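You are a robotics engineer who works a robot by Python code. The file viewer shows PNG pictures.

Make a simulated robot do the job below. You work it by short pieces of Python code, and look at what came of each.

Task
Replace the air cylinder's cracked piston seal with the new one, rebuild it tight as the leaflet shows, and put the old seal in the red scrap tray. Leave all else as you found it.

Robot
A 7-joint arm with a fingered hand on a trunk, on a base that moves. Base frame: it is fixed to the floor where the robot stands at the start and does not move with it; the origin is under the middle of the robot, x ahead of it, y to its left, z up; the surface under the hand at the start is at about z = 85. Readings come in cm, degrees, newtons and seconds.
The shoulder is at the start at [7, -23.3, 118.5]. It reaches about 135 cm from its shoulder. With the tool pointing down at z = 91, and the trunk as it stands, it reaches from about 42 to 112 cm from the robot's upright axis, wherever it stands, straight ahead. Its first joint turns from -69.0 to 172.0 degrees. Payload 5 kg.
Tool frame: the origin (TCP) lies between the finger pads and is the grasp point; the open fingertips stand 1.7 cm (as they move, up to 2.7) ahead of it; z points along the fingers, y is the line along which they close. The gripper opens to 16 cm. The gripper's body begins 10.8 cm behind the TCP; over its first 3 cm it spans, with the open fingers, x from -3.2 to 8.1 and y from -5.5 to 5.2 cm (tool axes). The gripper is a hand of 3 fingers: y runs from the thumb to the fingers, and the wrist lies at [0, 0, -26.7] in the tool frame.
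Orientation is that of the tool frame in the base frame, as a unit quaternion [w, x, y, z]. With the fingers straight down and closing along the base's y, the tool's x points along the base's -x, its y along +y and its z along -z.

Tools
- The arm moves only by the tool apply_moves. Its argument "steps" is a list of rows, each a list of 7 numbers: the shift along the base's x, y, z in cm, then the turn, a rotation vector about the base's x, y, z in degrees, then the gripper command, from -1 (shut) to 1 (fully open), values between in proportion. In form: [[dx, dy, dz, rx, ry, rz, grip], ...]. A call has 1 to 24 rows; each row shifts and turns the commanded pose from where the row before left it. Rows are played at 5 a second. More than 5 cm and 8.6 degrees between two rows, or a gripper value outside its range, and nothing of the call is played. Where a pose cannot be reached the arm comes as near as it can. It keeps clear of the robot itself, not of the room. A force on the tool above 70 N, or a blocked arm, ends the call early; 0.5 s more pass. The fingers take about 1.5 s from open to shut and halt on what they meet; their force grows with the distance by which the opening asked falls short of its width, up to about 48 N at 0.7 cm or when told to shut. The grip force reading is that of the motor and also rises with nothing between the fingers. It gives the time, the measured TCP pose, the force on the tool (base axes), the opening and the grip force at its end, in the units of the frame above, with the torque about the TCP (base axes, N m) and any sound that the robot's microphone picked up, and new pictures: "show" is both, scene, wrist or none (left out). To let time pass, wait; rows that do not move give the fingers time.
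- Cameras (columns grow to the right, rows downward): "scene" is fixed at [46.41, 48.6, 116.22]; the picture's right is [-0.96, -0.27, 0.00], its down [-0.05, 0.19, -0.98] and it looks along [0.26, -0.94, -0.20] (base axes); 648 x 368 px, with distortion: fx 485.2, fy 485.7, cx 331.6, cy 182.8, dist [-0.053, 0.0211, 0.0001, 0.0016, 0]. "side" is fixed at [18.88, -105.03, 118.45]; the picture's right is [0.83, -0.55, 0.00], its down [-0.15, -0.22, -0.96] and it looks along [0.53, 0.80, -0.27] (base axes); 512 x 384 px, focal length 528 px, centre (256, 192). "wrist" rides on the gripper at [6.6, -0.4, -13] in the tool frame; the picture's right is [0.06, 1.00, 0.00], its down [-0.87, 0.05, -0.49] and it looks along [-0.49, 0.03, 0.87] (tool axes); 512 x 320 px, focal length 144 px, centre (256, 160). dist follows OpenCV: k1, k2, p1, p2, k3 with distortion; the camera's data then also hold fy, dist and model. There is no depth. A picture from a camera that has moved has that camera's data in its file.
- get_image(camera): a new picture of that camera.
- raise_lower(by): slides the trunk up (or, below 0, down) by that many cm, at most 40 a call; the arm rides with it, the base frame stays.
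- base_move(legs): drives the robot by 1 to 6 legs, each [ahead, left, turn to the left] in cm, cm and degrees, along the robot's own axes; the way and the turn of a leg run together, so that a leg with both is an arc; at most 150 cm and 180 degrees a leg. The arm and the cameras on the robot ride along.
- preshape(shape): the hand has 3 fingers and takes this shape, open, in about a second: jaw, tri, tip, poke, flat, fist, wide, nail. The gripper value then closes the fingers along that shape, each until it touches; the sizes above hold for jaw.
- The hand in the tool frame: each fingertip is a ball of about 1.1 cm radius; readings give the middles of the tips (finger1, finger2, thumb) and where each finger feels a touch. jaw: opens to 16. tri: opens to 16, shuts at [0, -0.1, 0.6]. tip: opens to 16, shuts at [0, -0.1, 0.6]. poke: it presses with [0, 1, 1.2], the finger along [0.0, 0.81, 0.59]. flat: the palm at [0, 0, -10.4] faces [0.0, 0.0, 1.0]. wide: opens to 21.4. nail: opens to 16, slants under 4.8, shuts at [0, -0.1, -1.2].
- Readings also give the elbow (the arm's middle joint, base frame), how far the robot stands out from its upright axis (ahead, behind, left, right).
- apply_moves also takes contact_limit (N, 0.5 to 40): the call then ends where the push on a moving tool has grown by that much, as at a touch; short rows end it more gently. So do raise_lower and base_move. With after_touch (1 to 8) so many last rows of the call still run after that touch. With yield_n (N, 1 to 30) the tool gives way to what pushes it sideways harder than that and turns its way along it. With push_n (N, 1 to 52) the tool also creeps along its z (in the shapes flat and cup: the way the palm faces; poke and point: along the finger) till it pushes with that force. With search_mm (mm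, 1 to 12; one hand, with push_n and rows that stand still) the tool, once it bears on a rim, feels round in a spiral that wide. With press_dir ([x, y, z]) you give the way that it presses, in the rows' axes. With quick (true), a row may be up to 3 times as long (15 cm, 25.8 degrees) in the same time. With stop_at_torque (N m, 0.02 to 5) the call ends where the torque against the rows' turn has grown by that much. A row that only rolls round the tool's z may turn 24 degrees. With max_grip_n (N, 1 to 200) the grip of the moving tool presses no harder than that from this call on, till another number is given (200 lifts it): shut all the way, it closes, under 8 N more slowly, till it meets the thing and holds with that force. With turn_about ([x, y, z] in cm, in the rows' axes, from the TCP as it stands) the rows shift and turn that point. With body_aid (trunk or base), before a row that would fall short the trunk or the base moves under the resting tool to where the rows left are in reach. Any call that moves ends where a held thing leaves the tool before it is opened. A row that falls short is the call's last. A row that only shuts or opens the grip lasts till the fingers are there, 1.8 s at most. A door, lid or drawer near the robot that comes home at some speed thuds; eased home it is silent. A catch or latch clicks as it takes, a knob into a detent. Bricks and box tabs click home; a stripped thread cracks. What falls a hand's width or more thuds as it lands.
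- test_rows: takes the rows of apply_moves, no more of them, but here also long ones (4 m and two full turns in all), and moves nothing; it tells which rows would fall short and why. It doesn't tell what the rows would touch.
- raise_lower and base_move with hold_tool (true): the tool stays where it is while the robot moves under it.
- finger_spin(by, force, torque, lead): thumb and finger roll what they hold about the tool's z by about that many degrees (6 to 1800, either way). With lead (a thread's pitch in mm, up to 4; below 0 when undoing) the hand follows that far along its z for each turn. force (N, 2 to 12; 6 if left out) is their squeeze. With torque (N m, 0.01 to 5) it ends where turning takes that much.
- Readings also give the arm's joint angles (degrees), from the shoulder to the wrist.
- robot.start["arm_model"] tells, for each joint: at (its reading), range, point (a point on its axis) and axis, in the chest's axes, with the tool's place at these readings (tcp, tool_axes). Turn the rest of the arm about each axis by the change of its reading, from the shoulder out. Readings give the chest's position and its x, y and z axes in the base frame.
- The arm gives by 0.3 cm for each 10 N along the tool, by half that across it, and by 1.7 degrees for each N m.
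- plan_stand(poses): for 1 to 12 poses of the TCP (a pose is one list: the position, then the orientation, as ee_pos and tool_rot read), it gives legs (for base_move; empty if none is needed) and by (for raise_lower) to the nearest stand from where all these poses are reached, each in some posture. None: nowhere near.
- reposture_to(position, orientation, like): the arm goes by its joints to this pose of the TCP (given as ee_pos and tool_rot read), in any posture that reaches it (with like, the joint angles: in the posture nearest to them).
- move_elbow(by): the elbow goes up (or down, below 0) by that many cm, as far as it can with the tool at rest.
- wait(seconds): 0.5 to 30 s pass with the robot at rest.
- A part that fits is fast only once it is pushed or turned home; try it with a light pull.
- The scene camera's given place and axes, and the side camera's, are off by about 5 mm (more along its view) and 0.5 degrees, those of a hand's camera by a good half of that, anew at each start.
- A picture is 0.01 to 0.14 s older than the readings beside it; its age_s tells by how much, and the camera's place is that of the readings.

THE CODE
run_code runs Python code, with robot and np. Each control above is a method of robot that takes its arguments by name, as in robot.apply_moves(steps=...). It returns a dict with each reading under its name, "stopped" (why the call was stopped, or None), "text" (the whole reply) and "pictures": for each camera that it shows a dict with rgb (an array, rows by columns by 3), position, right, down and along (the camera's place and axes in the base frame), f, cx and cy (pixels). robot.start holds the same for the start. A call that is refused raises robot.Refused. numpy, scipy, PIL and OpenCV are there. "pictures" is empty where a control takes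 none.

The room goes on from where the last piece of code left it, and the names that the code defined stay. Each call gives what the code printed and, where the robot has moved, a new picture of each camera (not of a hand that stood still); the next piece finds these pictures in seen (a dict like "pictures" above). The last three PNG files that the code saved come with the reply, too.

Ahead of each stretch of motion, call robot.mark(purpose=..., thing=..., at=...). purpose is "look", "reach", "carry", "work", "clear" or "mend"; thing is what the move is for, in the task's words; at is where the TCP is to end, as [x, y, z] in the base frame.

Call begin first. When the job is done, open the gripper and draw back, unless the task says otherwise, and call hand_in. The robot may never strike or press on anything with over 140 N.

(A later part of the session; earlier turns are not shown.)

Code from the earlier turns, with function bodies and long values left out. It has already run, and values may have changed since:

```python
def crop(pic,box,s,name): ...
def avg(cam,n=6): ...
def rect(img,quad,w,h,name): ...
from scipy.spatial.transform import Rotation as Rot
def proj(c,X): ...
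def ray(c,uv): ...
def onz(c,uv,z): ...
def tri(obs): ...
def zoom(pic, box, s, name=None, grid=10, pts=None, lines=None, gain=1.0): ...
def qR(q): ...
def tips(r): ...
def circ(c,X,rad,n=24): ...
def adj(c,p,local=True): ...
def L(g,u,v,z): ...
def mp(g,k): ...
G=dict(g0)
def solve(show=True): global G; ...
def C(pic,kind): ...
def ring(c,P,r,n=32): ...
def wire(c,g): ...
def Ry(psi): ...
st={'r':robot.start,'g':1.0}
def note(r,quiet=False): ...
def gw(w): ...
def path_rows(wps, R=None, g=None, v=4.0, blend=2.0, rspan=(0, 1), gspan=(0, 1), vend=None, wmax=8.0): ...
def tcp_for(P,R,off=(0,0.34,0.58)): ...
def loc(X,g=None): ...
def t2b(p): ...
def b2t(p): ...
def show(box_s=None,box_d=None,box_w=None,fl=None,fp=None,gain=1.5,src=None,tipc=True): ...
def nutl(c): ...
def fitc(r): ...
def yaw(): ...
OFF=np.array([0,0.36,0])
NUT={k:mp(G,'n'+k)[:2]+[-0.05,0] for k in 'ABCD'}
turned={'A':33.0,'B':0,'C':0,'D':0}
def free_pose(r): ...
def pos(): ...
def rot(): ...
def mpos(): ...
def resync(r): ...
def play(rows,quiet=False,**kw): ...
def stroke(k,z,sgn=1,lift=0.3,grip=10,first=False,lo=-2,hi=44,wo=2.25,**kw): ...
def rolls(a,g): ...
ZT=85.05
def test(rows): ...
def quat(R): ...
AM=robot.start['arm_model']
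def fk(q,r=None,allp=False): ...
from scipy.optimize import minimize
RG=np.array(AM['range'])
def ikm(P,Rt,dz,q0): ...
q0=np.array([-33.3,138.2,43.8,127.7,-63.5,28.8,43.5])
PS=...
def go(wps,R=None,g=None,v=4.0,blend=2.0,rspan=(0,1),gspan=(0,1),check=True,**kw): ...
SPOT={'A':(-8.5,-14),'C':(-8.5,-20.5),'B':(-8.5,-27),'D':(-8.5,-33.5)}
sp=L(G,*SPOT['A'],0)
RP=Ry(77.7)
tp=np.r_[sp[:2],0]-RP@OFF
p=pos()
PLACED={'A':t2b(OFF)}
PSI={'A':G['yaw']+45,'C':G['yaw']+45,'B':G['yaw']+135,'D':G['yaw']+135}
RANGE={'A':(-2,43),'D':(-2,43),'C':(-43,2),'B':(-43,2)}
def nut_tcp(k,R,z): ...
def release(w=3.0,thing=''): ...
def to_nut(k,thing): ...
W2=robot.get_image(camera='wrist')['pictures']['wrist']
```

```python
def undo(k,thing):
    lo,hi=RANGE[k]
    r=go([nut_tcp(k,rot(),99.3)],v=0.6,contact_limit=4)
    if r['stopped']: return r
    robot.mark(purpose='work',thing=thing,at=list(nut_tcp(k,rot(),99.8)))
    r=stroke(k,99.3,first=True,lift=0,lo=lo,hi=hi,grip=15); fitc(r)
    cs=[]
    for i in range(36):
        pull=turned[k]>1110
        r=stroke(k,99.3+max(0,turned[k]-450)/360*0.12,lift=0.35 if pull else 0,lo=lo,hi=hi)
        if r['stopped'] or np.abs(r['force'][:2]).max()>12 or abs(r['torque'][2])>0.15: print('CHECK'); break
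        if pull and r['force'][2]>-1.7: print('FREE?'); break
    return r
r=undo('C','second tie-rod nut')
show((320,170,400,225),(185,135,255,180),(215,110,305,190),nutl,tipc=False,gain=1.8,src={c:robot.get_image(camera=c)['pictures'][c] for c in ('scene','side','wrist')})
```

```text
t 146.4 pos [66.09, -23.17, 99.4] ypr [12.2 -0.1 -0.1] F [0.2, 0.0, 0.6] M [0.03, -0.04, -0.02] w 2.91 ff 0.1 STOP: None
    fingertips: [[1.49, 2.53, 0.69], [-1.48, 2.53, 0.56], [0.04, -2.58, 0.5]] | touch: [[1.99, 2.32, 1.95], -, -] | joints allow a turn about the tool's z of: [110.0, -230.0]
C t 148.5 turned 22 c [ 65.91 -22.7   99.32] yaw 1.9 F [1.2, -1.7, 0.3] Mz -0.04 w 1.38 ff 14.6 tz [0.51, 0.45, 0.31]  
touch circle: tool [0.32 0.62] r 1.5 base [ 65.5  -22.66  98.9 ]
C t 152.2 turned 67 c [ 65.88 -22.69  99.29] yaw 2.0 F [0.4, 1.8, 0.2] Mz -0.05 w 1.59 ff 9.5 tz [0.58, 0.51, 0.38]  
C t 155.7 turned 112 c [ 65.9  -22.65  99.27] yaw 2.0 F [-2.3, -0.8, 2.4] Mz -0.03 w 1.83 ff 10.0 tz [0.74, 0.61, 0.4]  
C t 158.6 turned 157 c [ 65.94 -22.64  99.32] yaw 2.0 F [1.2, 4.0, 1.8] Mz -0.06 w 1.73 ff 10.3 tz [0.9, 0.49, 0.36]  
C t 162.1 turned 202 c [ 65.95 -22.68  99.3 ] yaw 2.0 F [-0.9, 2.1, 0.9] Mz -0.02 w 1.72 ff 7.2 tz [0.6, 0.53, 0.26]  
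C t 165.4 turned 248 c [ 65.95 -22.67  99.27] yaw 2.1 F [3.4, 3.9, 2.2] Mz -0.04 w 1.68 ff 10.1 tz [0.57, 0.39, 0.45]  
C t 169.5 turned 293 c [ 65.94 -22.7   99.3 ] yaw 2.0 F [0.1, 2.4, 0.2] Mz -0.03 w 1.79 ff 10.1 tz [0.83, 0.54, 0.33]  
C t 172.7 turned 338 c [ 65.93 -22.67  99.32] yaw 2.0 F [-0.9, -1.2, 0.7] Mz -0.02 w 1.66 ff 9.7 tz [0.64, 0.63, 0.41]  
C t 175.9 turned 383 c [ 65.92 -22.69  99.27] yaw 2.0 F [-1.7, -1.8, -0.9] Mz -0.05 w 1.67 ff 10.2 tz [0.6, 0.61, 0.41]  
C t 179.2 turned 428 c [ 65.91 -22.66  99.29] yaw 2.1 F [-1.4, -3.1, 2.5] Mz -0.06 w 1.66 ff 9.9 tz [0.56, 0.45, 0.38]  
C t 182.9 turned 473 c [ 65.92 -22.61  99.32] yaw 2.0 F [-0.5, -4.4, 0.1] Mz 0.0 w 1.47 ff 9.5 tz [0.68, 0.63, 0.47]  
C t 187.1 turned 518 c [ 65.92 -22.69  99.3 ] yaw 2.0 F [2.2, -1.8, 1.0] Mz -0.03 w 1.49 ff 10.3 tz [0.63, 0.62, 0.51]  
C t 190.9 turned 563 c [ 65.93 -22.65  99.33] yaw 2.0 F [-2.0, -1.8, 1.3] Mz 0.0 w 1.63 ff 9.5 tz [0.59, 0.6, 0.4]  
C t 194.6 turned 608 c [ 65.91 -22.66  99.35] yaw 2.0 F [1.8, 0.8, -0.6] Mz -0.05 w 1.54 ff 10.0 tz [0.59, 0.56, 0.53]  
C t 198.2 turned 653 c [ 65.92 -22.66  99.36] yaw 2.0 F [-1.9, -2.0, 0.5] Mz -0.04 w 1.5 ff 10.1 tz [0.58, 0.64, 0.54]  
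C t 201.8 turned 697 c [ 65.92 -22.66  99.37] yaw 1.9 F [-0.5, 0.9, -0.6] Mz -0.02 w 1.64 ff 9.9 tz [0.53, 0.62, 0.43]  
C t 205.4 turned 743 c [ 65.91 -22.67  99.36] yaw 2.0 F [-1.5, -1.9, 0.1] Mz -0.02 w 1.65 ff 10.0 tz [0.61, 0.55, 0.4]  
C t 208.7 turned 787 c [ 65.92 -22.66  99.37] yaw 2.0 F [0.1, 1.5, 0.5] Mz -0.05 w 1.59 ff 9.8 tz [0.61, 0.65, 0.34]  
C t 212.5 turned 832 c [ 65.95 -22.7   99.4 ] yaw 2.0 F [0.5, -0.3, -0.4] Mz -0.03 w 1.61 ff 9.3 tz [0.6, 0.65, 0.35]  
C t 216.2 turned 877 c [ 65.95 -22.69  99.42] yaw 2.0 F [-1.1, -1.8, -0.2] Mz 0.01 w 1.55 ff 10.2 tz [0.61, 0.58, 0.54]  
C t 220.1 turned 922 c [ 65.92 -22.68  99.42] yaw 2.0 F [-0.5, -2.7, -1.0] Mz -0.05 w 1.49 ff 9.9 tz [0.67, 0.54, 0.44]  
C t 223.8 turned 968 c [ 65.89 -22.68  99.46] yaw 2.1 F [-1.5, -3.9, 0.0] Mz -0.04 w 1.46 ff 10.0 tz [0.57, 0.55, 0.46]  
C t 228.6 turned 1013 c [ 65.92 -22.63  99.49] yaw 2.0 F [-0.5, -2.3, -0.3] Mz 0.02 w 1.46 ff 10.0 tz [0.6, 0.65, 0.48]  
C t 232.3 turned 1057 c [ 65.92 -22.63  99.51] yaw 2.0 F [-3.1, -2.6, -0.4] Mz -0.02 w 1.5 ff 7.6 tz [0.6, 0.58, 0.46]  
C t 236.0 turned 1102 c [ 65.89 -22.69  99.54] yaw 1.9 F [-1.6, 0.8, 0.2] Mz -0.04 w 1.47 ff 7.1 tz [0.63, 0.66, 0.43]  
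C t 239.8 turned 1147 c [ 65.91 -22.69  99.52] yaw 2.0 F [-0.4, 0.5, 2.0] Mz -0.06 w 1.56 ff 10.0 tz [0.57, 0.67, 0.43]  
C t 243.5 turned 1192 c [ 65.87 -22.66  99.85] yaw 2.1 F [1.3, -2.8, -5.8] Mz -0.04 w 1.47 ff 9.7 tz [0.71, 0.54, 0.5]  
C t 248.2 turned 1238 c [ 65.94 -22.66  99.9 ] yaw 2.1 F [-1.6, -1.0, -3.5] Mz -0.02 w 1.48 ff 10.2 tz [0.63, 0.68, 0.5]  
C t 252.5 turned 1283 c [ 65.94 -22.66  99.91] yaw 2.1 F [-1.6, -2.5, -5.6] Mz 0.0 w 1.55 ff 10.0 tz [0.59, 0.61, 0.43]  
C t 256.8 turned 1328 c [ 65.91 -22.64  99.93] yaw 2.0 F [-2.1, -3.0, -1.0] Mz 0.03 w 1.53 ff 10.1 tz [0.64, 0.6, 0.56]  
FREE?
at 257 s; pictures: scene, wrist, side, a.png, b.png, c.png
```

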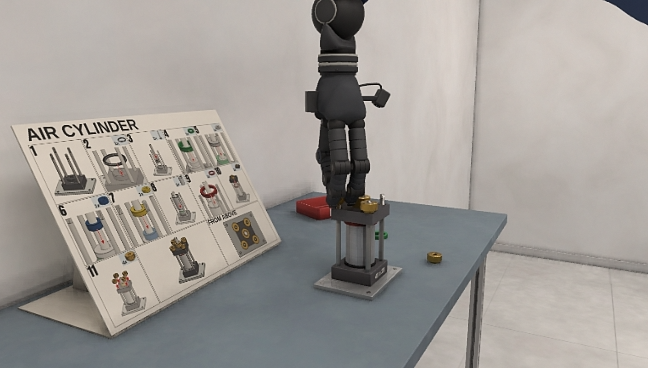

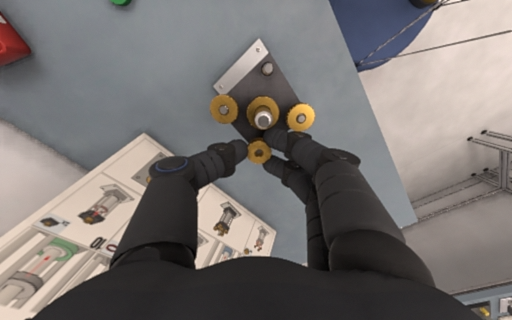

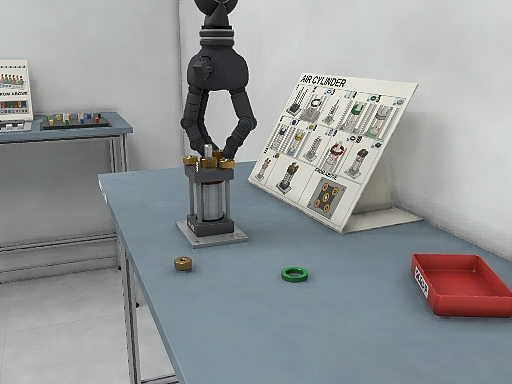

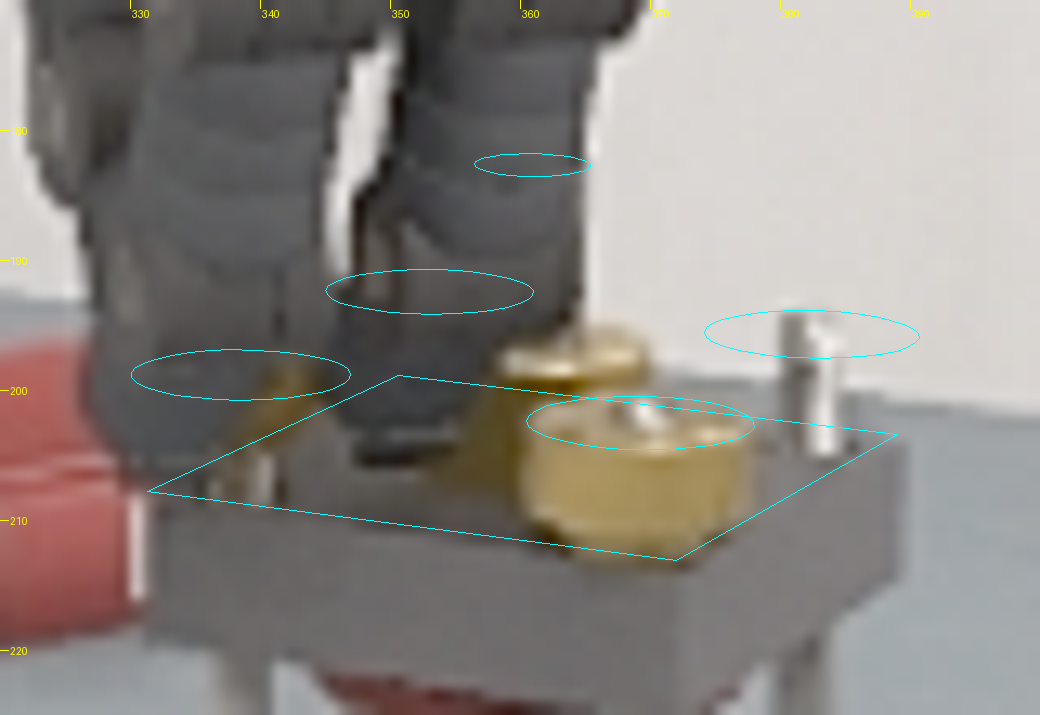

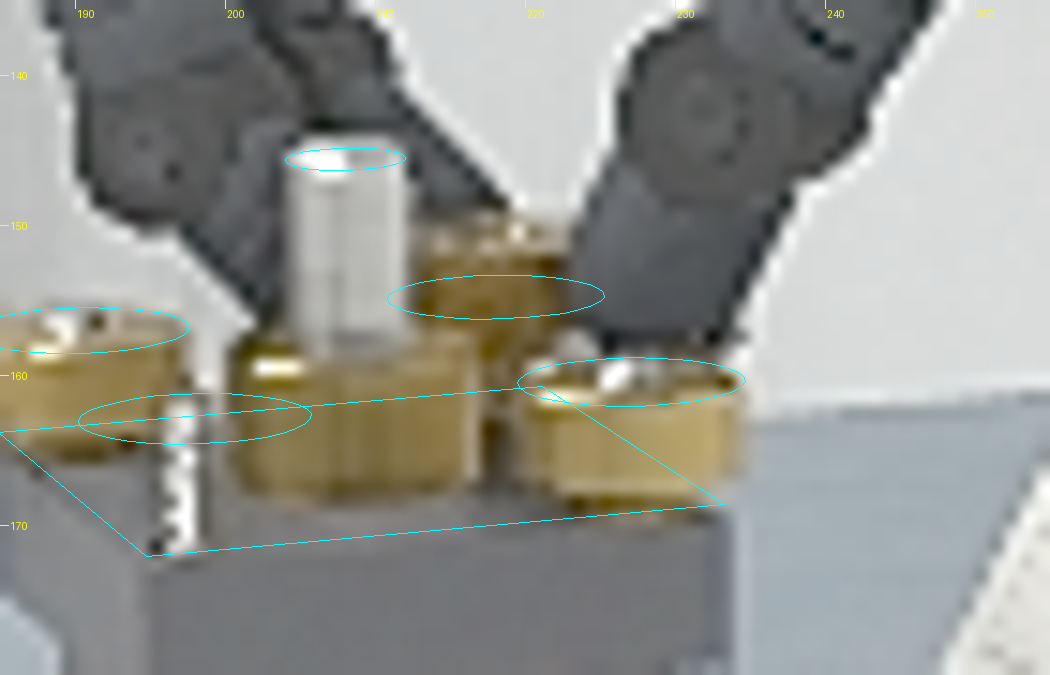

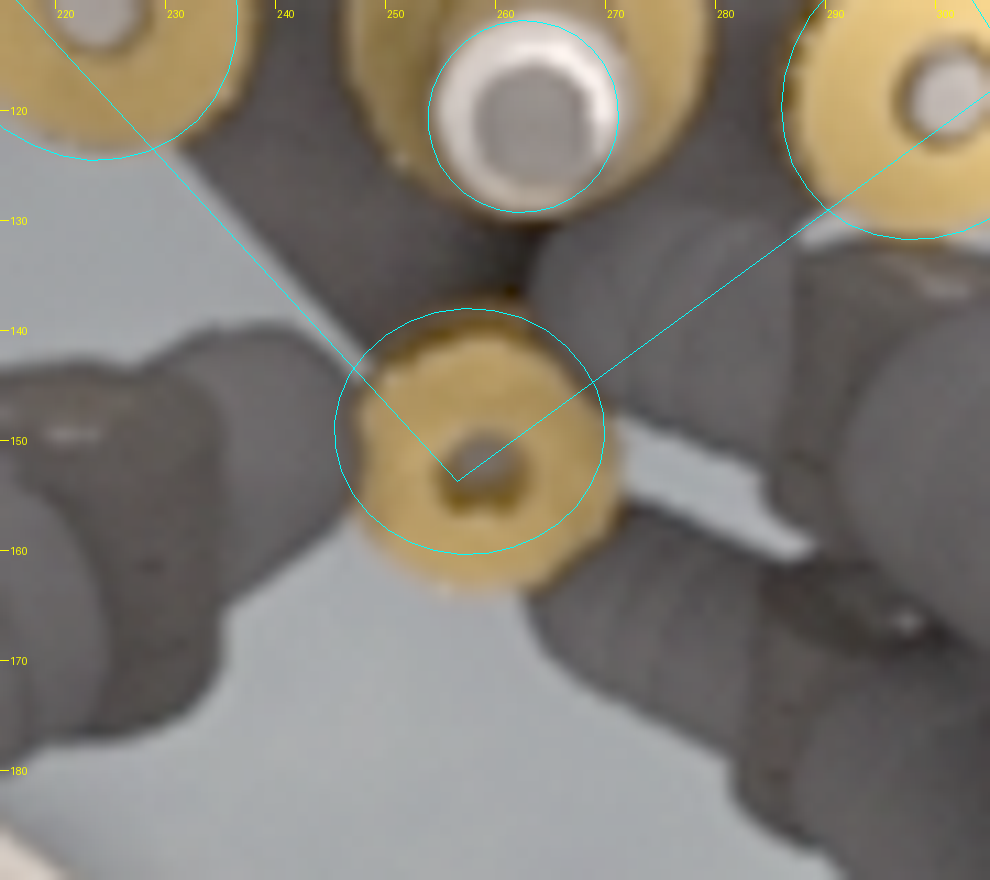

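```python
def park_nut(k,thing,psi):
    sp=L(G,*SPOT[k],0); RP=Ry(psi); tp=np.r_[sp[:2],0]-RP@OFF; tp[2]=86.92
    robot.mark(purpose='carry',thing=thing,at=list(tp))
    r=go([pos()+[0,0,1.4]],v=0.6,contact_limit=6,max_grip_n=10)
    if r['stopped']: raise Exception('not free')
    p=pos()
    r=go([[p[0],p[1],104.8],[tp[0],tp[1],104.8],tp+[0,0,0.7]],RP,v=3.8,blend=5,rspan=(.1,.8))
    r=go([tp-[0,0,.3]],v=0.4,contact_limit=2.5)
    PLACED[k]=t2b(OFF); return r
r=park_nut('C','second tie-rod nut',77.7)
release(3.0,'second tie-rod nut')
r=to_nut('B','third tie-rod nut')
W2=robot.get_image(camera='wrist')['pictures']['wrist']
zoom(W2,(205,100,310,205),9,'c.png',lines=nutl(C(W2,'w')),gain=1.5)
```

```text
t 258.0 pos [66.21, -22.97, 101.32] ypr [34.6  0.1 -0.1] F [0.4, 0.7, -0.3] M [-0.03, 0.01, 0.0] w 1.53 ff 10.0 STOP: None
    fingertips: [[1.46, 1.61, 0.68], [-1.52, 1.86, 0.61], [0.04, -1.96, 0.49]] | touch: [[0.74, 1.2, 0.65], [-1.13, 1.21, 0.54], [-0.13, -0.98, 0.51]] | joints allow a turn about the tool's z of: [130.0, -210.0]
t 261.3 pos [50.63, -42.96, 87.58] ypr [77.7  0.   0.2] F [0.0, 0.0, 0.1] M [-0.02, -0.02, -0.01] w 1.53 ff 10.2 STOP: None
    fingertips: [[1.46, 1.61, 0.68], [-1.52, 1.86, 0.61], [0.04, -1.96, 0.49]] | touch: [[0.82, 1.22, 0.6], [-1.08, 1.09, 0.59], [-0.04, -1.03, 0.46]] | joints allow a turn about the tool's z of: [190.0, -150.0]
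t 262.7 pos [50.37, -43.2, 86.82] ypr [77.7 -0.2  0. ] F [-1.2, -0.7, 0.0] M [-0.02, -0.02, 0.01] w 1.54 ff 10.1 STOP: stopped in row 4: the force on the tool changed by as much as was asked; the commanded pose now lies on the row's line, as far along as the tool got
    fingertips: [[1.46, 1.61, 0.68], [-1.52, 1.86, 0.61], [-0.02, -1.86, 0.29]] | touch: [[0.81, 1.2, 0.62], [-1.07, 1.08, 0.62], [-0.05, -0.99, 0.54]] | joints allow a turn about the tool's z of: [190.0, -150.0] | stopped in row 4: the force on the tool changed by as much as was asked; the commanded pose now lies on the row's line, as far along as the tool got
t 266.9 pos [61.05, -21.19, 101.37] ypr [102.   -0.1  -0.2] F [-0.4, 0.0, -0.3] M [-0.02, 0.03, 0.01] w 2.89 ff 0.1 STOP: None
    fingertips: [[1.51, 2.45, 0.6], [-1.49, 2.46, 0.51], [0.0, -2.68, 0.5]] | joints allow a turn about the tool's z of: [190.0, -150.0]
at 267 s; pictures: scene, wrist, side, c.png
```

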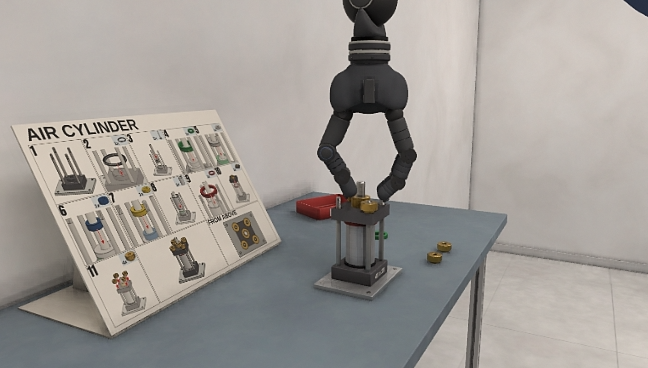

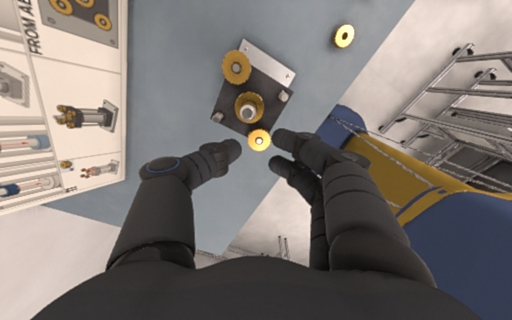

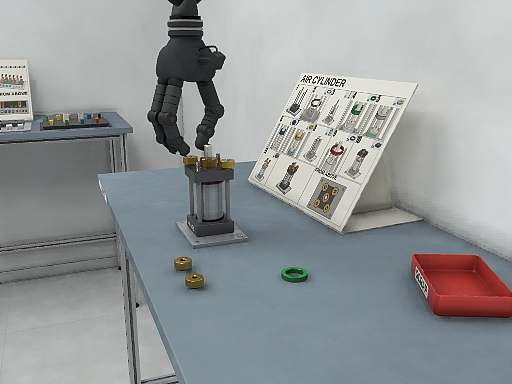

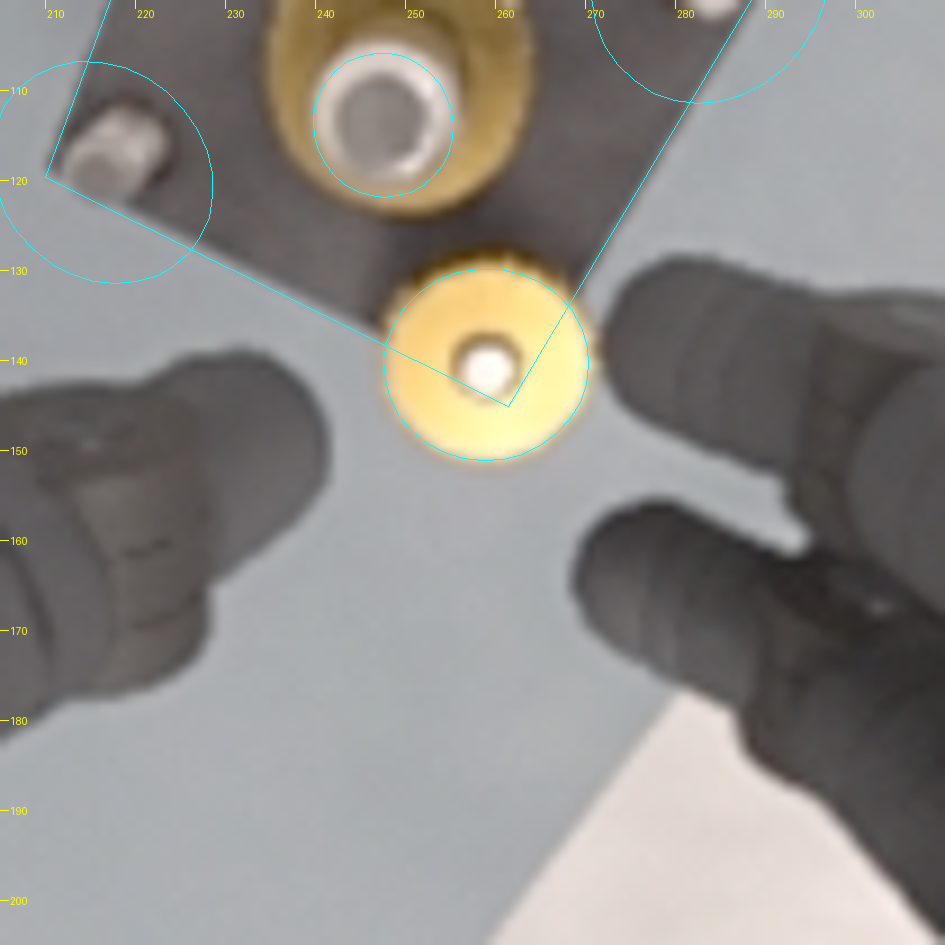

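```python
def play(rows,quiet=False,**kw):
    rows=[[float(x) for x in r] for r in rows]
    for i in range(0,len(rows),24):
        ch=rows[i:i+24]
        if kw.get('turn_about') is not None:
            if i==0: ta=rot().T@np.array(kw['turn_about'],float)
            kw['turn_about']=[float(x) for x in rot()@ta]
        else: ta=np.zeros(3)
        r=robot.apply_moves(steps=ch,**kw); st['g']=ch[-1][6]
        p,R=pos(),rot(); q=p+R@ta
        for row in ch:
            q=q+row[:3]; R=Rot.from_rotvec(np.radians(row[3:6])).as_matrix()@R
        pn=q-R@ta; dist=np.linalg.norm(pn-p); pm,Rm=free_pose(r)
        late=np.linalg.norm(np.array(ch)[-6:,:3],axis=1).sum()
        if r['stopped'] or kw.get('push_n') or kw.get('yield_n') or np.linalg.norm(pm-pn)>0.8: resync(r)
        else:
            var=st['var']+0.02**2+min(0.05,0.004*dist)**2; K=var/(var+0.07**2+min(0.3,0.025*late)**2)
            st['p']=pn+K*(pm-pn); st['var']=(1-K)*var
            st['R']=Rot.from_rotvec(0.3*Rot.from_matrix(Rm@R.T).as_rotvec()).as_matrix()@R
        note(r,quiet)
        if r['stopped']: break
    return r
def path_rows(wps,R=None,g=None,v=4.0,blend=2.0,rspan=(0,1),gspan=(0,1),wmax=8.0):
    P=[pos()]+[np.array(p,float) for p in wps]
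    pts=[P[0]]
    for i in range(1,len(P)-1):
        a,b,c=P[i-1],P[i],P[i+1]; la,lc=np.linalg.norm(b-a),np.linalg.norm(c-b)
        if la<1e-6 or lc<1e-6: continue
        d0=min(blend,la*(.5 if i>1 else 1)); d2=min(blend,lc*(.5 if i<len(P)-2 else 1)); d=min(d0,d2); p0=b+(a-b)/la*d; p2=b+(c-b)/lc*d
        for t in np.linspace(0,1,9): pts.append((1-t)**2*p0+2*t*(1-t)*b+t*t*p2)
    pts.append(P[-1]); pts=np.array(pts); sl=np.r_[0,np.cumsum(np.linalg.norm(np.diff(pts,axis=0),axis=1))]; sl+=np.arange(len(sl))*1e-9
    rv=np.zeros(3) if R is None else np.degrees(Rot.from_matrix(R@rot().T).as_rotvec())
    g1=st['g'] if g is None else g
    ni,no=(3.,5.) if v>2 else (2.,2.)
    for n in range(1,90):
        w=np.array([min(1,(i+1)/ni,((n-i)/no)**1.3) for i in range(n)]); f=np.r_[0,np.cumsum(w)/w.sum()]
        fr=np.clip((f-rspan[0])/(rspan[1]-rspan[0]),0,1)
        if np.diff(f).max()*sl[-1]<=v and np.diff(fr).max()*np.linalg.norm(rv)<=wmax: break
    Q=np.c_[[np.interp(f*sl[-1],sl,pts[:,k]) for k in range(3)]].T
    fg=np.clip((f-gspan[0])/(gspan[1]-gspan[0]),0,1)
    return [list(Q[i+1]-Q[i])+list(rv*(fr[i+1]-fr[i]))+[st['g']+(g1-st['g'])*fg[i+1]] for i in range(n)]
st['p']=nut_tcp('B',rot(),101.33); st['var']=0.08**2
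def undo(k,thing,z0=99.37):
    lo,hi=RANGE[k]
    r=go([nut_tcp(k,rot(),z0)],v=0.6,contact_limit=4)
    if r['stopped']: return r
    robot.mark(purpose='work',thing=thing,at=list(nut_tcp(k,rot(),99.8)))
    r=stroke(k,z0,first=True,lift=0,lo=lo,hi=hi,grip=15); fitc(r)
    for i in range(36):
        pull=turned[k]>1130
        r=stroke(k,z0+max(0,turned[k]-600)/360*0.12,lift=0.35 if pull else 0,lo=lo,hi=hi)
        if r['stopped'] or np.abs(r['force'][:2]).max()>12 or abs(r['torque'][2])>0.15: print('CHECK'); break
        if pull and r['force'][2]>-1.7: print('FREE?'); break
    return r
r=undo('B','third tie-rod nut')
def snap(): return {c:robot.get_image(camera=c)['pictures'][c] for c in ('scene','side','wrist')}
show((330,170,410,225),(165,135,235,180),(215,110,305,190),nutl,tipc=False,gain=1.8,src=snap())
```

```text
t 268.3 pos [61.19, -21.19, 99.38] ypr [102.   -0.3  -0.2] F [0.5, -0.5, -0.1] M [-0.02, 0.0, 0.01] w 2.89 ff 0.0 STOP: None
    fingertips: [[1.51, 2.45, 0.6], [-1.49, 2.46, 0.51], [0.0, -2.68, 0.5]] | joints allow a turn about the tool's z of: [190.0, -150.0]
B t 270.5 turned 23 c [ 60.87 -21.4   99.4 ] yaw 2.0 F [-2.8, 3.9, 0.2] Mz -0.01 w 1.52 ff 15.0 tz [0.63, 0.55, 0.54]  
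touch circle: tool [0.3  0.45] r 1.26 base [ 60.96 -21.71  98.82]
B t 274.6 turned 68 c [ 60.8  -21.5   99.39] yaw 2.1 F [-4.0, 1.6, 0.7] Mz 0.0 w 1.65 ff 9.5 tz [0.58, 0.65, 0.42]  
B t 278.9 turned 113 c [ 60.84 -21.53  99.36] yaw 1.9 F [-0.7, 0.8, 0.1] Mz -0.03 w 1.5 ff 7.2 tz [0.65, 0.68, 0.43]  
B t 282.6 turned 158 c [ 60.84 -21.52  99.37] yaw 2.0 F [-0.3, -1.6, 0.1] Mz -0.04 w 1.39 ff 7.4 tz [0.71, 0.64, 0.5]  
B t 286.7 turned 203 c [ 60.78 -21.56  99.38] yaw 2.0 F [0.3, -1.8, -0.6] Mz -0.03 w 1.15 ff 9.6 tz [0.62, 0.61, 0.44]  
B t 290.5 turned 248 c [ 60.81 -21.54  99.36] yaw 2.0 F [0.6, 0.9, 1.1] Mz -0.01 w 1.21 ff 10.2 tz [0.64, 0.5, 0.31]  
B t 294.4 turned 293 c [ 60.84 -21.55  99.4 ] yaw 2.0 F [3.2, -0.4, 1.0] Mz 0.03 w 1.19 ff 9.5 tz [0.47, 0.44, 0.35]  
B t 298.2 turned 338 c [ 60.8  -21.58  99.38] yaw 2.0 F [0.5, -0.4, -0.4] Mz -0.02 w 1.43 ff 10.2 tz [0.59, 0.61, 0.51]  
B t 301.6 turned 383 c [ 60.82 -21.57  99.33] yaw 2.0 F [-0.4, -2.4, 1.4] Mz -0.01 w 1.8 ff 10.0 tz [0.6, 0.62, 0.35]  
B t 304.7 turned 428 c [ 60.83 -21.55  99.38] yaw 2.0 F [-2.8, 3.2, 0.3] Mz -0.06 w 1.46 ff 10.1 tz [0.68, 0.6, 0.41]  
B t 308.7 turned 473 c [ 60.8  -21.57  99.41] yaw 1.9 F [1.0, 1.5, 0.5] Mz -0.02 w 1.63 ff 8.6 tz [0.66, 0.54, 0.45]  
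B t 312.2 turned 518 c [ 60.81 -21.56  99.42] yaw 2.0 F [1.3, 1.5, 0.5] Mz -0.02 w 1.41 ff 7.1 tz [0.71, 0.55, 0.46]  
B t 316.3 turned 563 c [ 60.83 -21.56  99.37] yaw 2.1 F [-1.9, 1.9, 2.1] Mz -0.07 w 1.16 ff 10.1 tz [0.69, 0.53, 0.37]  
B t 320.2 turned 608 c [ 60.84 -21.55  99.39] yaw 2.0 F [-4.3, 1.9, 0.8] Mz -0.09 w 1.46 ff 9.6 tz [0.88, 0.63, 0.52]  
B t 324.9 turned 653 c [ 60.83 -21.54  99.36] yaw 2.0 F [-5.3, 3.8, 1.7] Mz -0.08 w 1.41 ff 10.0 tz [0.94, 0.55, 0.39]  
B t 329.2 turned 698 c [ 60.8  -21.52  99.36] yaw 2.0 F [-2.3, -2.5, 1.2] Mz -0.08 w 1.63 ff 10.1 tz [0.65, 0.47, 0.35]  
B t 332.8 turned 743 c [ 60.78 -21.53  99.37] yaw 1.9 F [-4.8, 4.3, 1.9] Mz -0.07 w 1.8 ff 9.9 tz [0.55, 0.41, 0.31]  
B t 336.9 turned 788 c [ 60.82 -21.55  99.42] yaw 2.0 F [0.2, -0.7, 1.3] Mz -0.01 w 1.93 ff 6.9 tz [0.63, 0.49, 0.38]  
B t 340.2 turned 833 c [ 60.84 -21.56  99.43] yaw 2.1 F [-1.1, -1.4, -0.2] Mz -0.04 w 1.75 ff 10.0 tz [0.49, 0.6, 0.42]  
B t 343.5 turned 878 c [ 60.82 -21.56  99.42] yaw 2.0 F [1.1, -2.6, 0.0] Mz -0.03 w 1.65 ff 7.3 tz [0.55, 0.6, 0.36]  
B t 347.1 turned 923 c [ 60.82 -21.52  99.45] yaw 2.0 F [-2.9, -1.7, 0.5] Mz -0.01 w 1.58 ff 10.1 tz [0.63, 0.58, 0.41]  
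B t 350.7 turned 968 c [ 60.8  -21.55  99.44] yaw 2.0 F [1.2, -1.1, 0.3] Mz -0.03 w 1.53 ff 10.2 tz [0.55, 0.58, 0.45]  
B t 354.5 turned 1013 c [ 60.83 -21.56  99.51] yaw 2.0 F [-0.3, 2.7, -0.2] Mz -0.05 w 1.76 ff 10.7 tz [0.59, 0.49, 0.45]  
B t 357.7 turned 1058 c [ 60.83 -21.55  99.52] yaw 2.1 F [-1.7, -1.8, -0.3] Mz -0.03 w 1.6 ff 9.9 tz [0.71, 0.64, 0.46]  
B t 361.1 turned 1103 c [ 60.8  -21.55  99.52] yaw 2.0 F [-1.4, -0.9, 2.6] Mz 0.0 w 1.58 ff 7.4 tz [0.69, 0.62, 0.33]  
B t 364.8 turned 1148 c [ 60.83 -21.56  99.53] yaw 2.0 F [1.5, -1.8, -0.2] Mz -0.04 w 1.3 ff 10.0 tz [0.64, 0.64, 0.46]  
B t 368.7 turned 1193 c [ 60.78 -21.55  99.89] yaw 1.9 F [2.5, 1.2, -3.1] Mz -0.01 w 1.11 ff 10.2 tz [0.77, 0.55, 0.69]  
B t 373.6 turned 1238 c [ 60.83 -21.55  99.91] yaw 2.0 F [-2.5, -0.2, -5.3] Mz -0.03 w 1.37 ff 10.1 tz [0.66, 0.64, 0.46]  
B t 377.9 turned 1283 c [ 60.82 -21.55  99.93] yaw 2.0 F [-1.4, -1.1, -4.4] Mz -0.04 w 1.49 ff 9.8 tz [0.69, 0.71, 0.52]  
B t 382.1 turned 1328 c [ 60.81 -21.55  99.96] yaw 2.0 F [-0.1, 2.0, -5.5] Mz -0.06 w 1.66 ff 9.9 tz [0.61, 0.64, 0.53]  
B t 386.2 turned 1373 c [ 60.79 -21.57  99.97] yaw 2.0 F [0.1, 0.0, -0.9] Mz 0.01 w 1.57 ff 6.7 tz [0.59, 0.61, 0.57]  
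FREE?
at 386 s; pictures: scene, wrist, side, a.png, b.png, c.png
```

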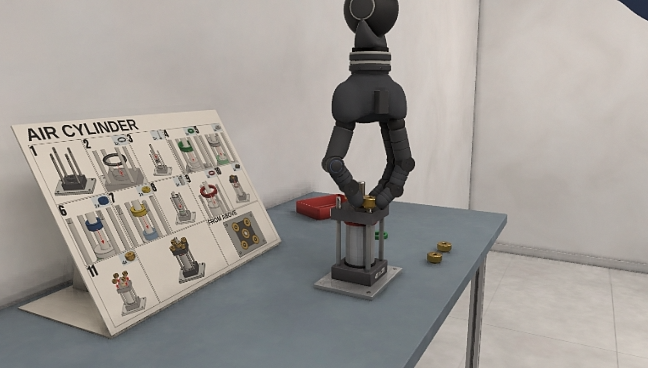

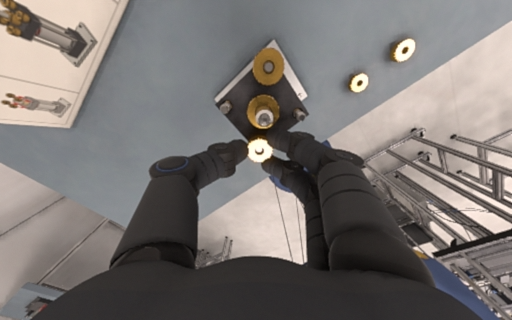

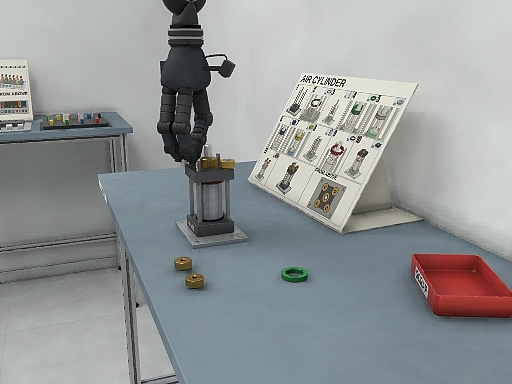

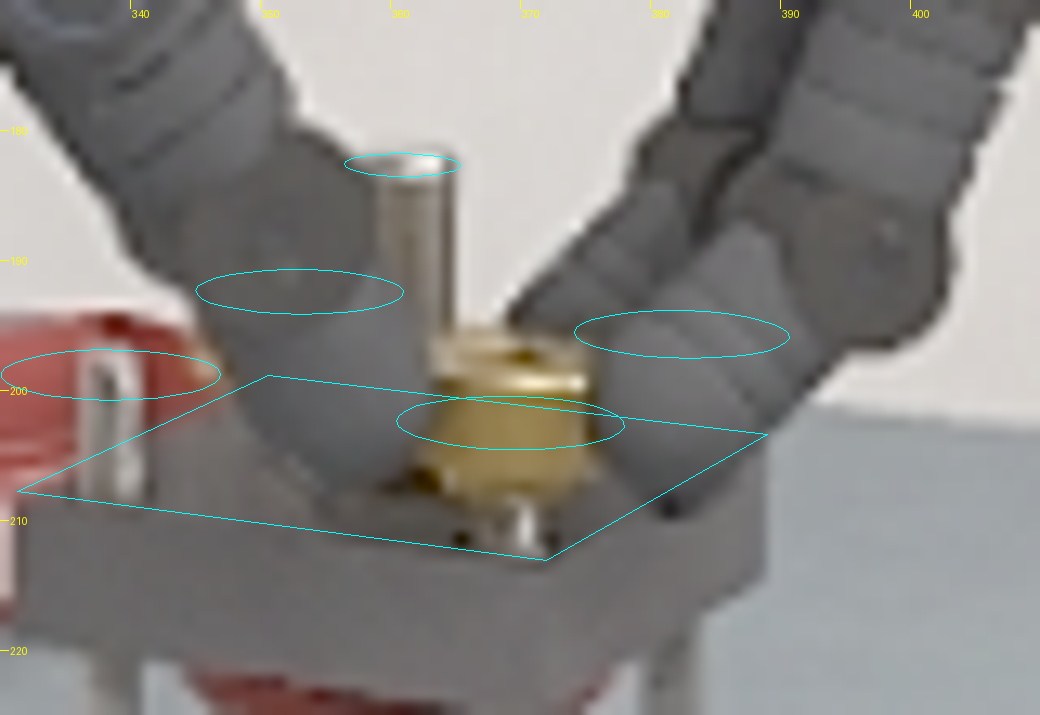

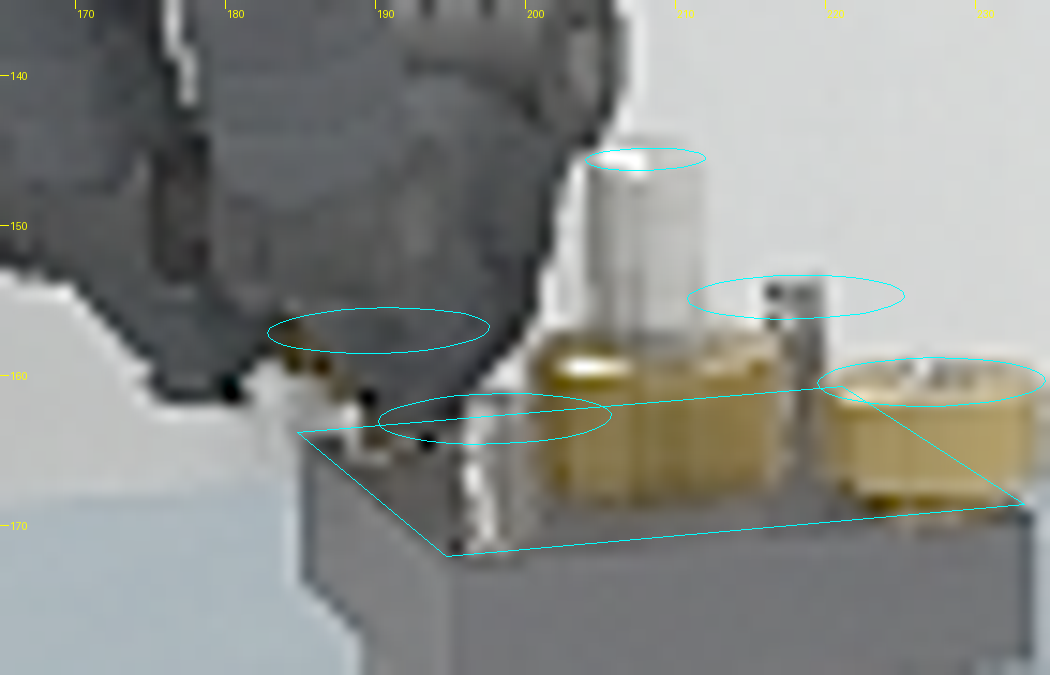

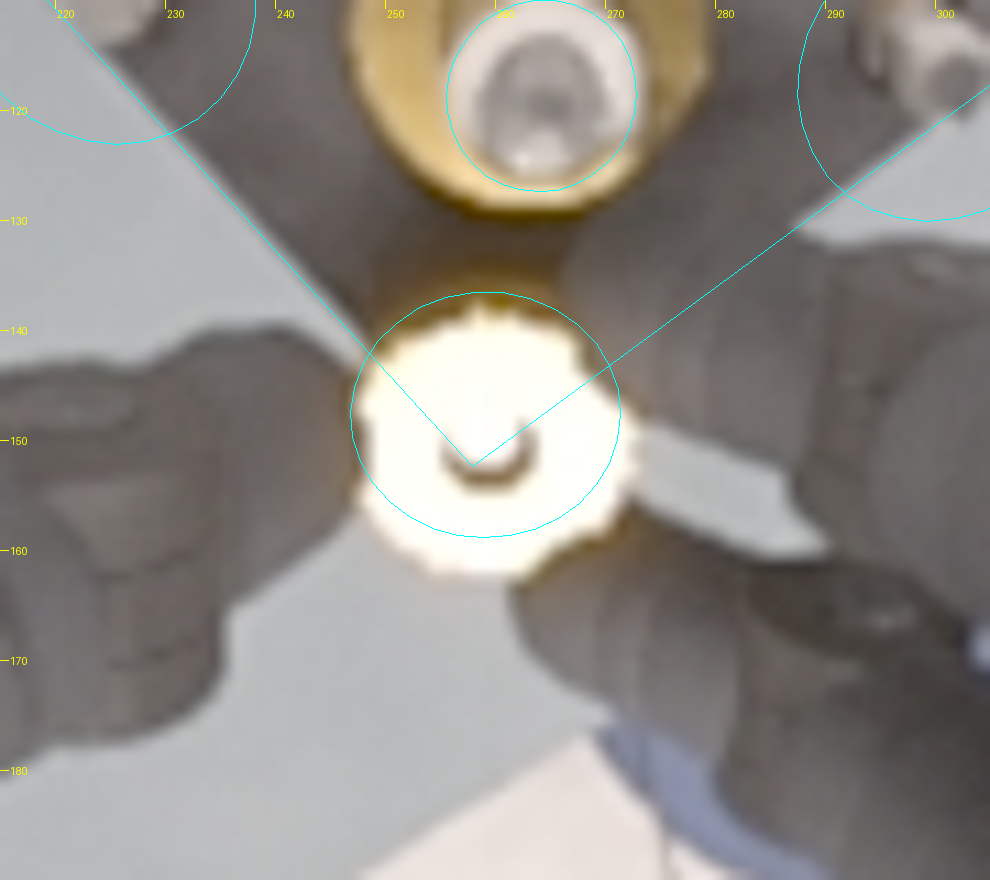

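```python
r=park_nut('B','third tie-rod nut',110)
release(3.0,'third tie-rod nut')
r=to_nut('D','fourth tie-rod nut')
W2=robot.get_image(camera='wrist')['pictures']['wrist']
zoom(W2,(205,100,310,205),9,'c.png',lines=nutl(C(W2,'w')),gain=1.2)
print(pos(),PLACED)
```

```text
t 387.4 pos [61.07, -21.3, 101.52] ypr [124.5   0.   -0.2] F [0.3, -1.2, 0.0] M [-0.01, 0.0, -0.02] w 1.49 ff 7.1 STOP: None
    fingertips: [[1.5, 1.88, 0.59], [-1.49, 1.68, 0.55], [0.04, -1.95, 0.53]] | touch: [[1.06, 1.34, 0.54], [-0.91, 1.12, 0.61], [0.14, -0.93, 0.53]] | joints allow a turn about the tool's z of: [210.0, -130.0]
t 391.1 pos [49.2, -49.07, 87.66] ypr [110.   0.   0.] F [0.0, 0.3, 0.0] M [0.0, -0.02, -0.04] w 1.51 ff 7.0 STOP: None
    fingertips: [[1.5, 1.88, 0.59], [-1.47, 1.56, 0.62], [0.04, -1.95, 0.53]] | touch: [[1.05, 1.21, 0.64], [-0.79, 1.09, 0.59], [0.22, -1.08, 0.54]] | joints allow a turn about the tool's z of: [230.0, -110.0]
t 392.5 pos [49.11, -49.05, 86.87] ypr [110.   0.   0.] F [0.0, -0.7, -0.1] M [-0.03, 0.01, -0.02] w 1.68 ff 9.2 STOP: stopped in row 4: the force on the tool changed by as much as was asked; the commanded pose now lies on the row's line, as far along as the tool got
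    fingertips: [[1.5, 1.88, 0.59], [-1.47, 1.56, 0.62], [-0.05, -1.96, 0.32]] | touch: [[1.02, 1.3, 0.58], [-0.76, 1.13, 0.51], [0.08, -1.05, 0.5]] | joints allow a turn about the tool's z of: [230.0, -110.0] | stopped in row 4: the force on the tool changed by as much as was asked; the commanded pose now lies on the row's line, as far along as the tool got
t 397.1 pos [64.99, -27.54, 101.31] ypr [143.   -0.2  -0.3] F [0.5, 0.4, 0.0] M [0.0, -0.01, -0.01] w 2.94 ff 0.1 STOP: None
    fingertips: [[1.46, 2.58, 0.66], [-1.52, 2.51, 0.71], [0.02, -2.73, 0.48]] | joints allow a turn about the tool's z of: [240.0, -100.0]
[ 65.02 -27.48 101.33] {'A': array([ 51.57, -36.41,  86.95]), 'C': array([ 50.03, -43.13,  86.82]), 'B': array([ 48.77, -49.17,  86.87])}
at 397 s; pictures: scene, wrist, side, c.png
```

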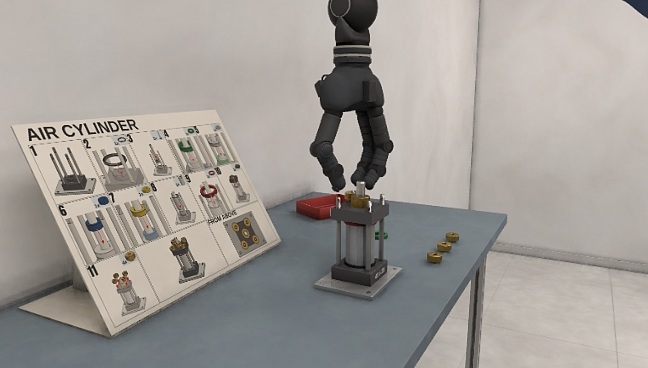

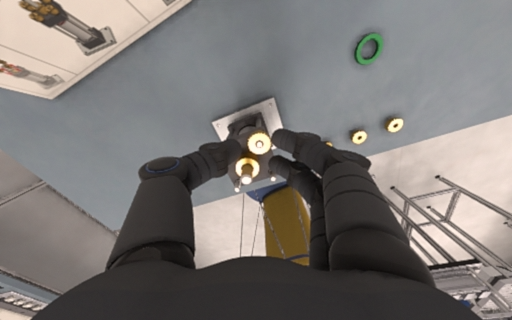

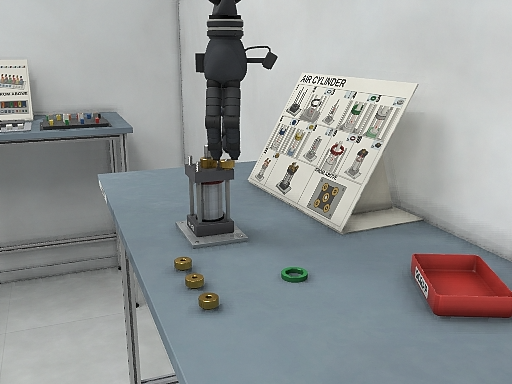

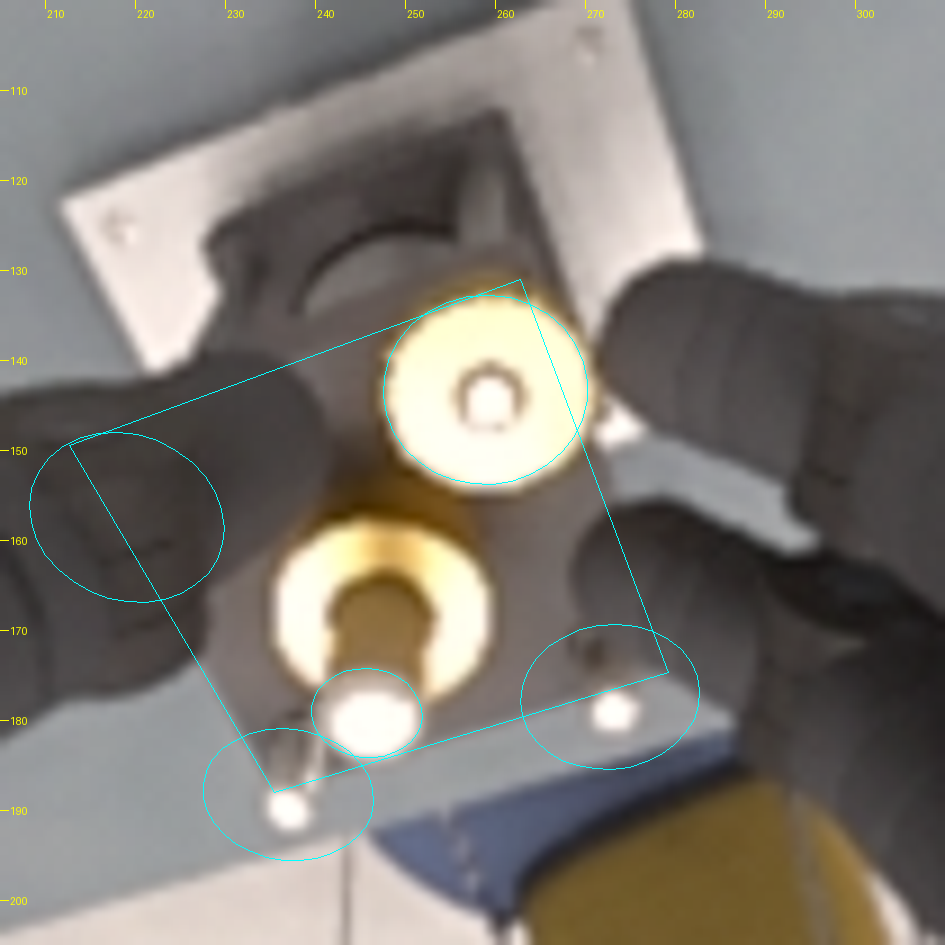

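```python
RANGE['D']=(-3,45)
r=undo('D','fourth tie-rod nut')
show((320,170,400,225),(190,135,260,180),(215,110,305,190),nutl,tipc=False,gain=1.4,src=snap())
```

```text
t 398.6 pos [65.12, -27.39, 99.52] ypr [143.   -0.1  -0.3] F [0.2, 0.6, 0.5] M [-0.04, 0.03, 0.01] w 2.94 ff 0.1 STOP: None
    fingertips: [[1.46, 2.58, 0.66], [-1.52, 2.51, 0.71], [0.02, -2.73, 0.48]] | joints allow a turn about the tool's z of: [240.0, -100.0]
D t 400.7 turned 25 c [ 64.88 -27.77  99.45] yaw 45.0 F [-0.7, 2.2, 0.8] Mz 0.01 w 1.29 ff 14.9 tz [0.46, 0.53, 0.43]  
touch circle: tool [-0.04  0.43] r 1.27 base [ 64.82 -27.83  98.98]
D t 404.8 turned 73 c [ 64.83 -27.8   99.36] yaw 45.1 F [1.7, 2.8, -0.2] Mz -0.04 w 1.35 ff 10.1 tz [0.46, 0.39, 0.38]  
D t 408.7 turned 121 c [ 64.83 -27.8   99.35] yaw 45.0 F [0.4, 2.8, 0.9] Mz -0.02 w 1.75 ff 10.1 tz [0.46, 0.42, 0.34]  
D t 412.4 turned 169 c [ 64.83 -27.78  99.37] yaw 45.0 F [0.2, -0.7, 0.8] Mz -0.07 w 1.97 ff 7.3 tz [0.64, 0.54, 0.39]  
D t 415.5 turned 217 c [ 64.79 -27.71  99.36] yaw 45.0 F [0.0, -3.8, 0.1] Mz -0.06 w 1.9 ff 9.8 tz [0.61, 0.54, 0.37]  
D t 418.5 turned 265 c [ 64.79 -27.73  99.35] yaw 45.1 F [0.2, -1.7, 0.4] Mz -0.05 w 1.76 ff 9.9 tz [0.6, 0.52, 0.43]  
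D t 422.0 turned 313 c [ 64.78 -27.77  99.38] yaw 44.9 F [4.1, -0.1, -1.0] Mz -0.02 w 1.85 ff 9.8 tz [0.58, 0.59, 0.37]  
D t 425.4 turned 361 c [ 64.78 -27.76  99.36] yaw 45.1 F [3.2, -0.5, 0.6] Mz -0.03 w 1.53 ff 10.0 tz [0.54, 0.49, 0.51]  
D t 429.1 turned 409 c [ 64.8  -27.77  99.37] yaw 45.0 F [2.0, 2.0, -1.1] Mz -0.01 w 1.83 ff 9.9 tz [0.44, 0.51, 0.38]  
D t 432.4 turned 457 c [ 64.8  -27.77  99.36] yaw 44.9 F [-1.1, 1.2, 0.6] Mz -0.01 w 1.33 ff 8.0 tz [0.56, 0.45, 0.4]  
D t 436.2 turned 505 c [ 64.8  -27.79  99.38] yaw 44.9 F [-0.7, 2.5, 0.3] Mz -0.02 w 1.41 ff 10.1 tz [0.58, 0.59, 0.54]  
D t 440.0 turned 553 c [ 64.83 -27.78  99.37] yaw 45.0 F [2.0, 0.7, -0.6] Mz -0.04 w 1.5 ff 10.1 tz [0.61, 0.69, 0.47]  
D t 444.1 turned 601 c [ 64.82 -27.8   99.36] yaw 45.0 F [1.3, 2.6, -0.2] Mz 0.05 w 1.26 ff 9.8 tz [0.52, 0.46, 0.44]  
D t 447.9 turned 649 c [ 64.79 -27.76  99.37] yaw 45.0 F [2.3, -0.9, 0.8] Mz -0.02 w 1.35 ff 10.2 tz [0.61, 0.51, 0.42]  
D t 451.6 turned 697 c [ 64.81 -27.76  99.41] yaw 45.0 F [2.3, -0.1, 1.0] Mz 0.01 w 1.74 ff 10.0 tz [0.65, 0.61, 0.44]  
D t 455.1 turned 745 c [ 64.83 -27.8   99.39] yaw 44.9 F [-0.2, 1.3, -0.3] Mz -0.05 w 1.24 ff 10.2 tz [0.47, 0.51, 0.4]  
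D t 459.2 turned 793 c [ 64.78 -27.76  99.42] yaw 45.0 F [1.0, 1.9, 0.0] Mz -0.01 w 1.26 ff 10.0 tz [0.53, 0.5, 0.25]  
D t 463.0 turned 841 c [ 64.8  -27.74  99.43] yaw 44.9 F [-0.9, -1.3, -1.3] Mz -0.01 w 1.91 ff 6.8 tz [0.6, 0.55, 0.35]  
D t 465.9 turned 889 c [ 64.83 -27.77  99.45] yaw 45.0 F [4.8, -0.3, -0.4] Mz -0.02 w 1.67 ff 10.2 tz [0.6, 0.55, 0.43]  
D t 470.2 turned 937 c [ 64.82 -27.81  99.46] yaw 45.0 F [-1.6, 1.2, -0.4] Mz -0.03 w 1.62 ff 9.4 tz [0.6, 0.59, 0.48]  
D t 474.1 turned 985 c [ 64.76 -27.76  99.48] yaw 45.0 F [1.5, -0.5, -0.3] Mz 0.01 w 1.51 ff 10.6 tz [0.71, 0.5, 0.41]  
D t 477.8 turned 1033 c [ 64.78 -27.76  99.5 ] yaw 45.0 F [-0.9, 1.0, 1.2] Mz 0.02 w 1.15 ff 9.9 tz [0.67, 0.47, 0.45]  
D t 481.5 turned 1081 c [ 64.79 -27.77  99.52] yaw 45.0 F [-2.7, 0.0, 0.7] Mz -0.01 w 1.73 ff 8.0 tz [0.56, 0.46, 0.3]  
D t 485.2 turned 1129 c [ 64.78 -27.77  99.52] yaw 45.0 F [-0.5, 2.1, 0.6] Mz -0.04 w 1.72 ff 6.4 tz [0.63, 0.5, 0.23]  
D t 488.9 turned 1177 c [ 64.8  -27.77  99.53] yaw 45.0 F [-0.4, 0.1, 1.1] Mz -0.04 w 1.83 ff 7.2 tz [0.64, 0.59, 0.32]  
D t 492.8 turned 1225 c [ 64.82 -27.81  99.91] yaw 45.0 F [-1.6, 2.5, -2.5] Mz -0.02 w 1.84 ff 9.9 tz [0.58, 0.57, 0.53]  
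D t 496.1 turned 1273 c [ 64.83 -27.77  99.93] yaw 45.0 F [-3.4, 1.8, -3.9] Mz -0.03 w 1.68 ff 9.4 tz [0.66, 0.55, 0.48]  
D t 500.8 turned 1321 c [ 64.83 -27.77  99.95] yaw 45.0 F [-2.2, 1.8, -5.7] Mz -0.04 w 1.4 ff 9.7 tz [0.6, 0.57, 0.5]  
D t 505.9 turned 1369 c [ 64.82 -27.76  99.96] yaw 45.0 F [0.9, -0.9, -4.5] Mz 0.0 w 1.41 ff 10.2 tz [0.57, 0.68, 0.55]  
D t 510.9 turned 1417 c [ 64.81 -27.76  99.96] yaw 45.0 F [0.5, -1.6, -2.3] Mz 0.0 w 1.75 ff 10.2 tz [0.63, 0.63, 0.37]  
D t 514.6 turned 1464 c [ 64.81 -27.77  99.98] yaw 44.9 F [-2.0, 0.1, -2.4] Mz 0.02 w 1.27 ff 9.9 tz [0.67, 0.58, 0.66]  
D t 518.7 turned 1512 c [ 64.78 -27.76 100.03] yaw 45.0 F [-1.7, 0.1, -0.6] Mz 0.04 w 0.97 ff 9.9 tz [1.11, 1.34, 0.65]  
FREE?
at 519 s; pictures: scene, wrist, side, a.png, b.png, c.png
```

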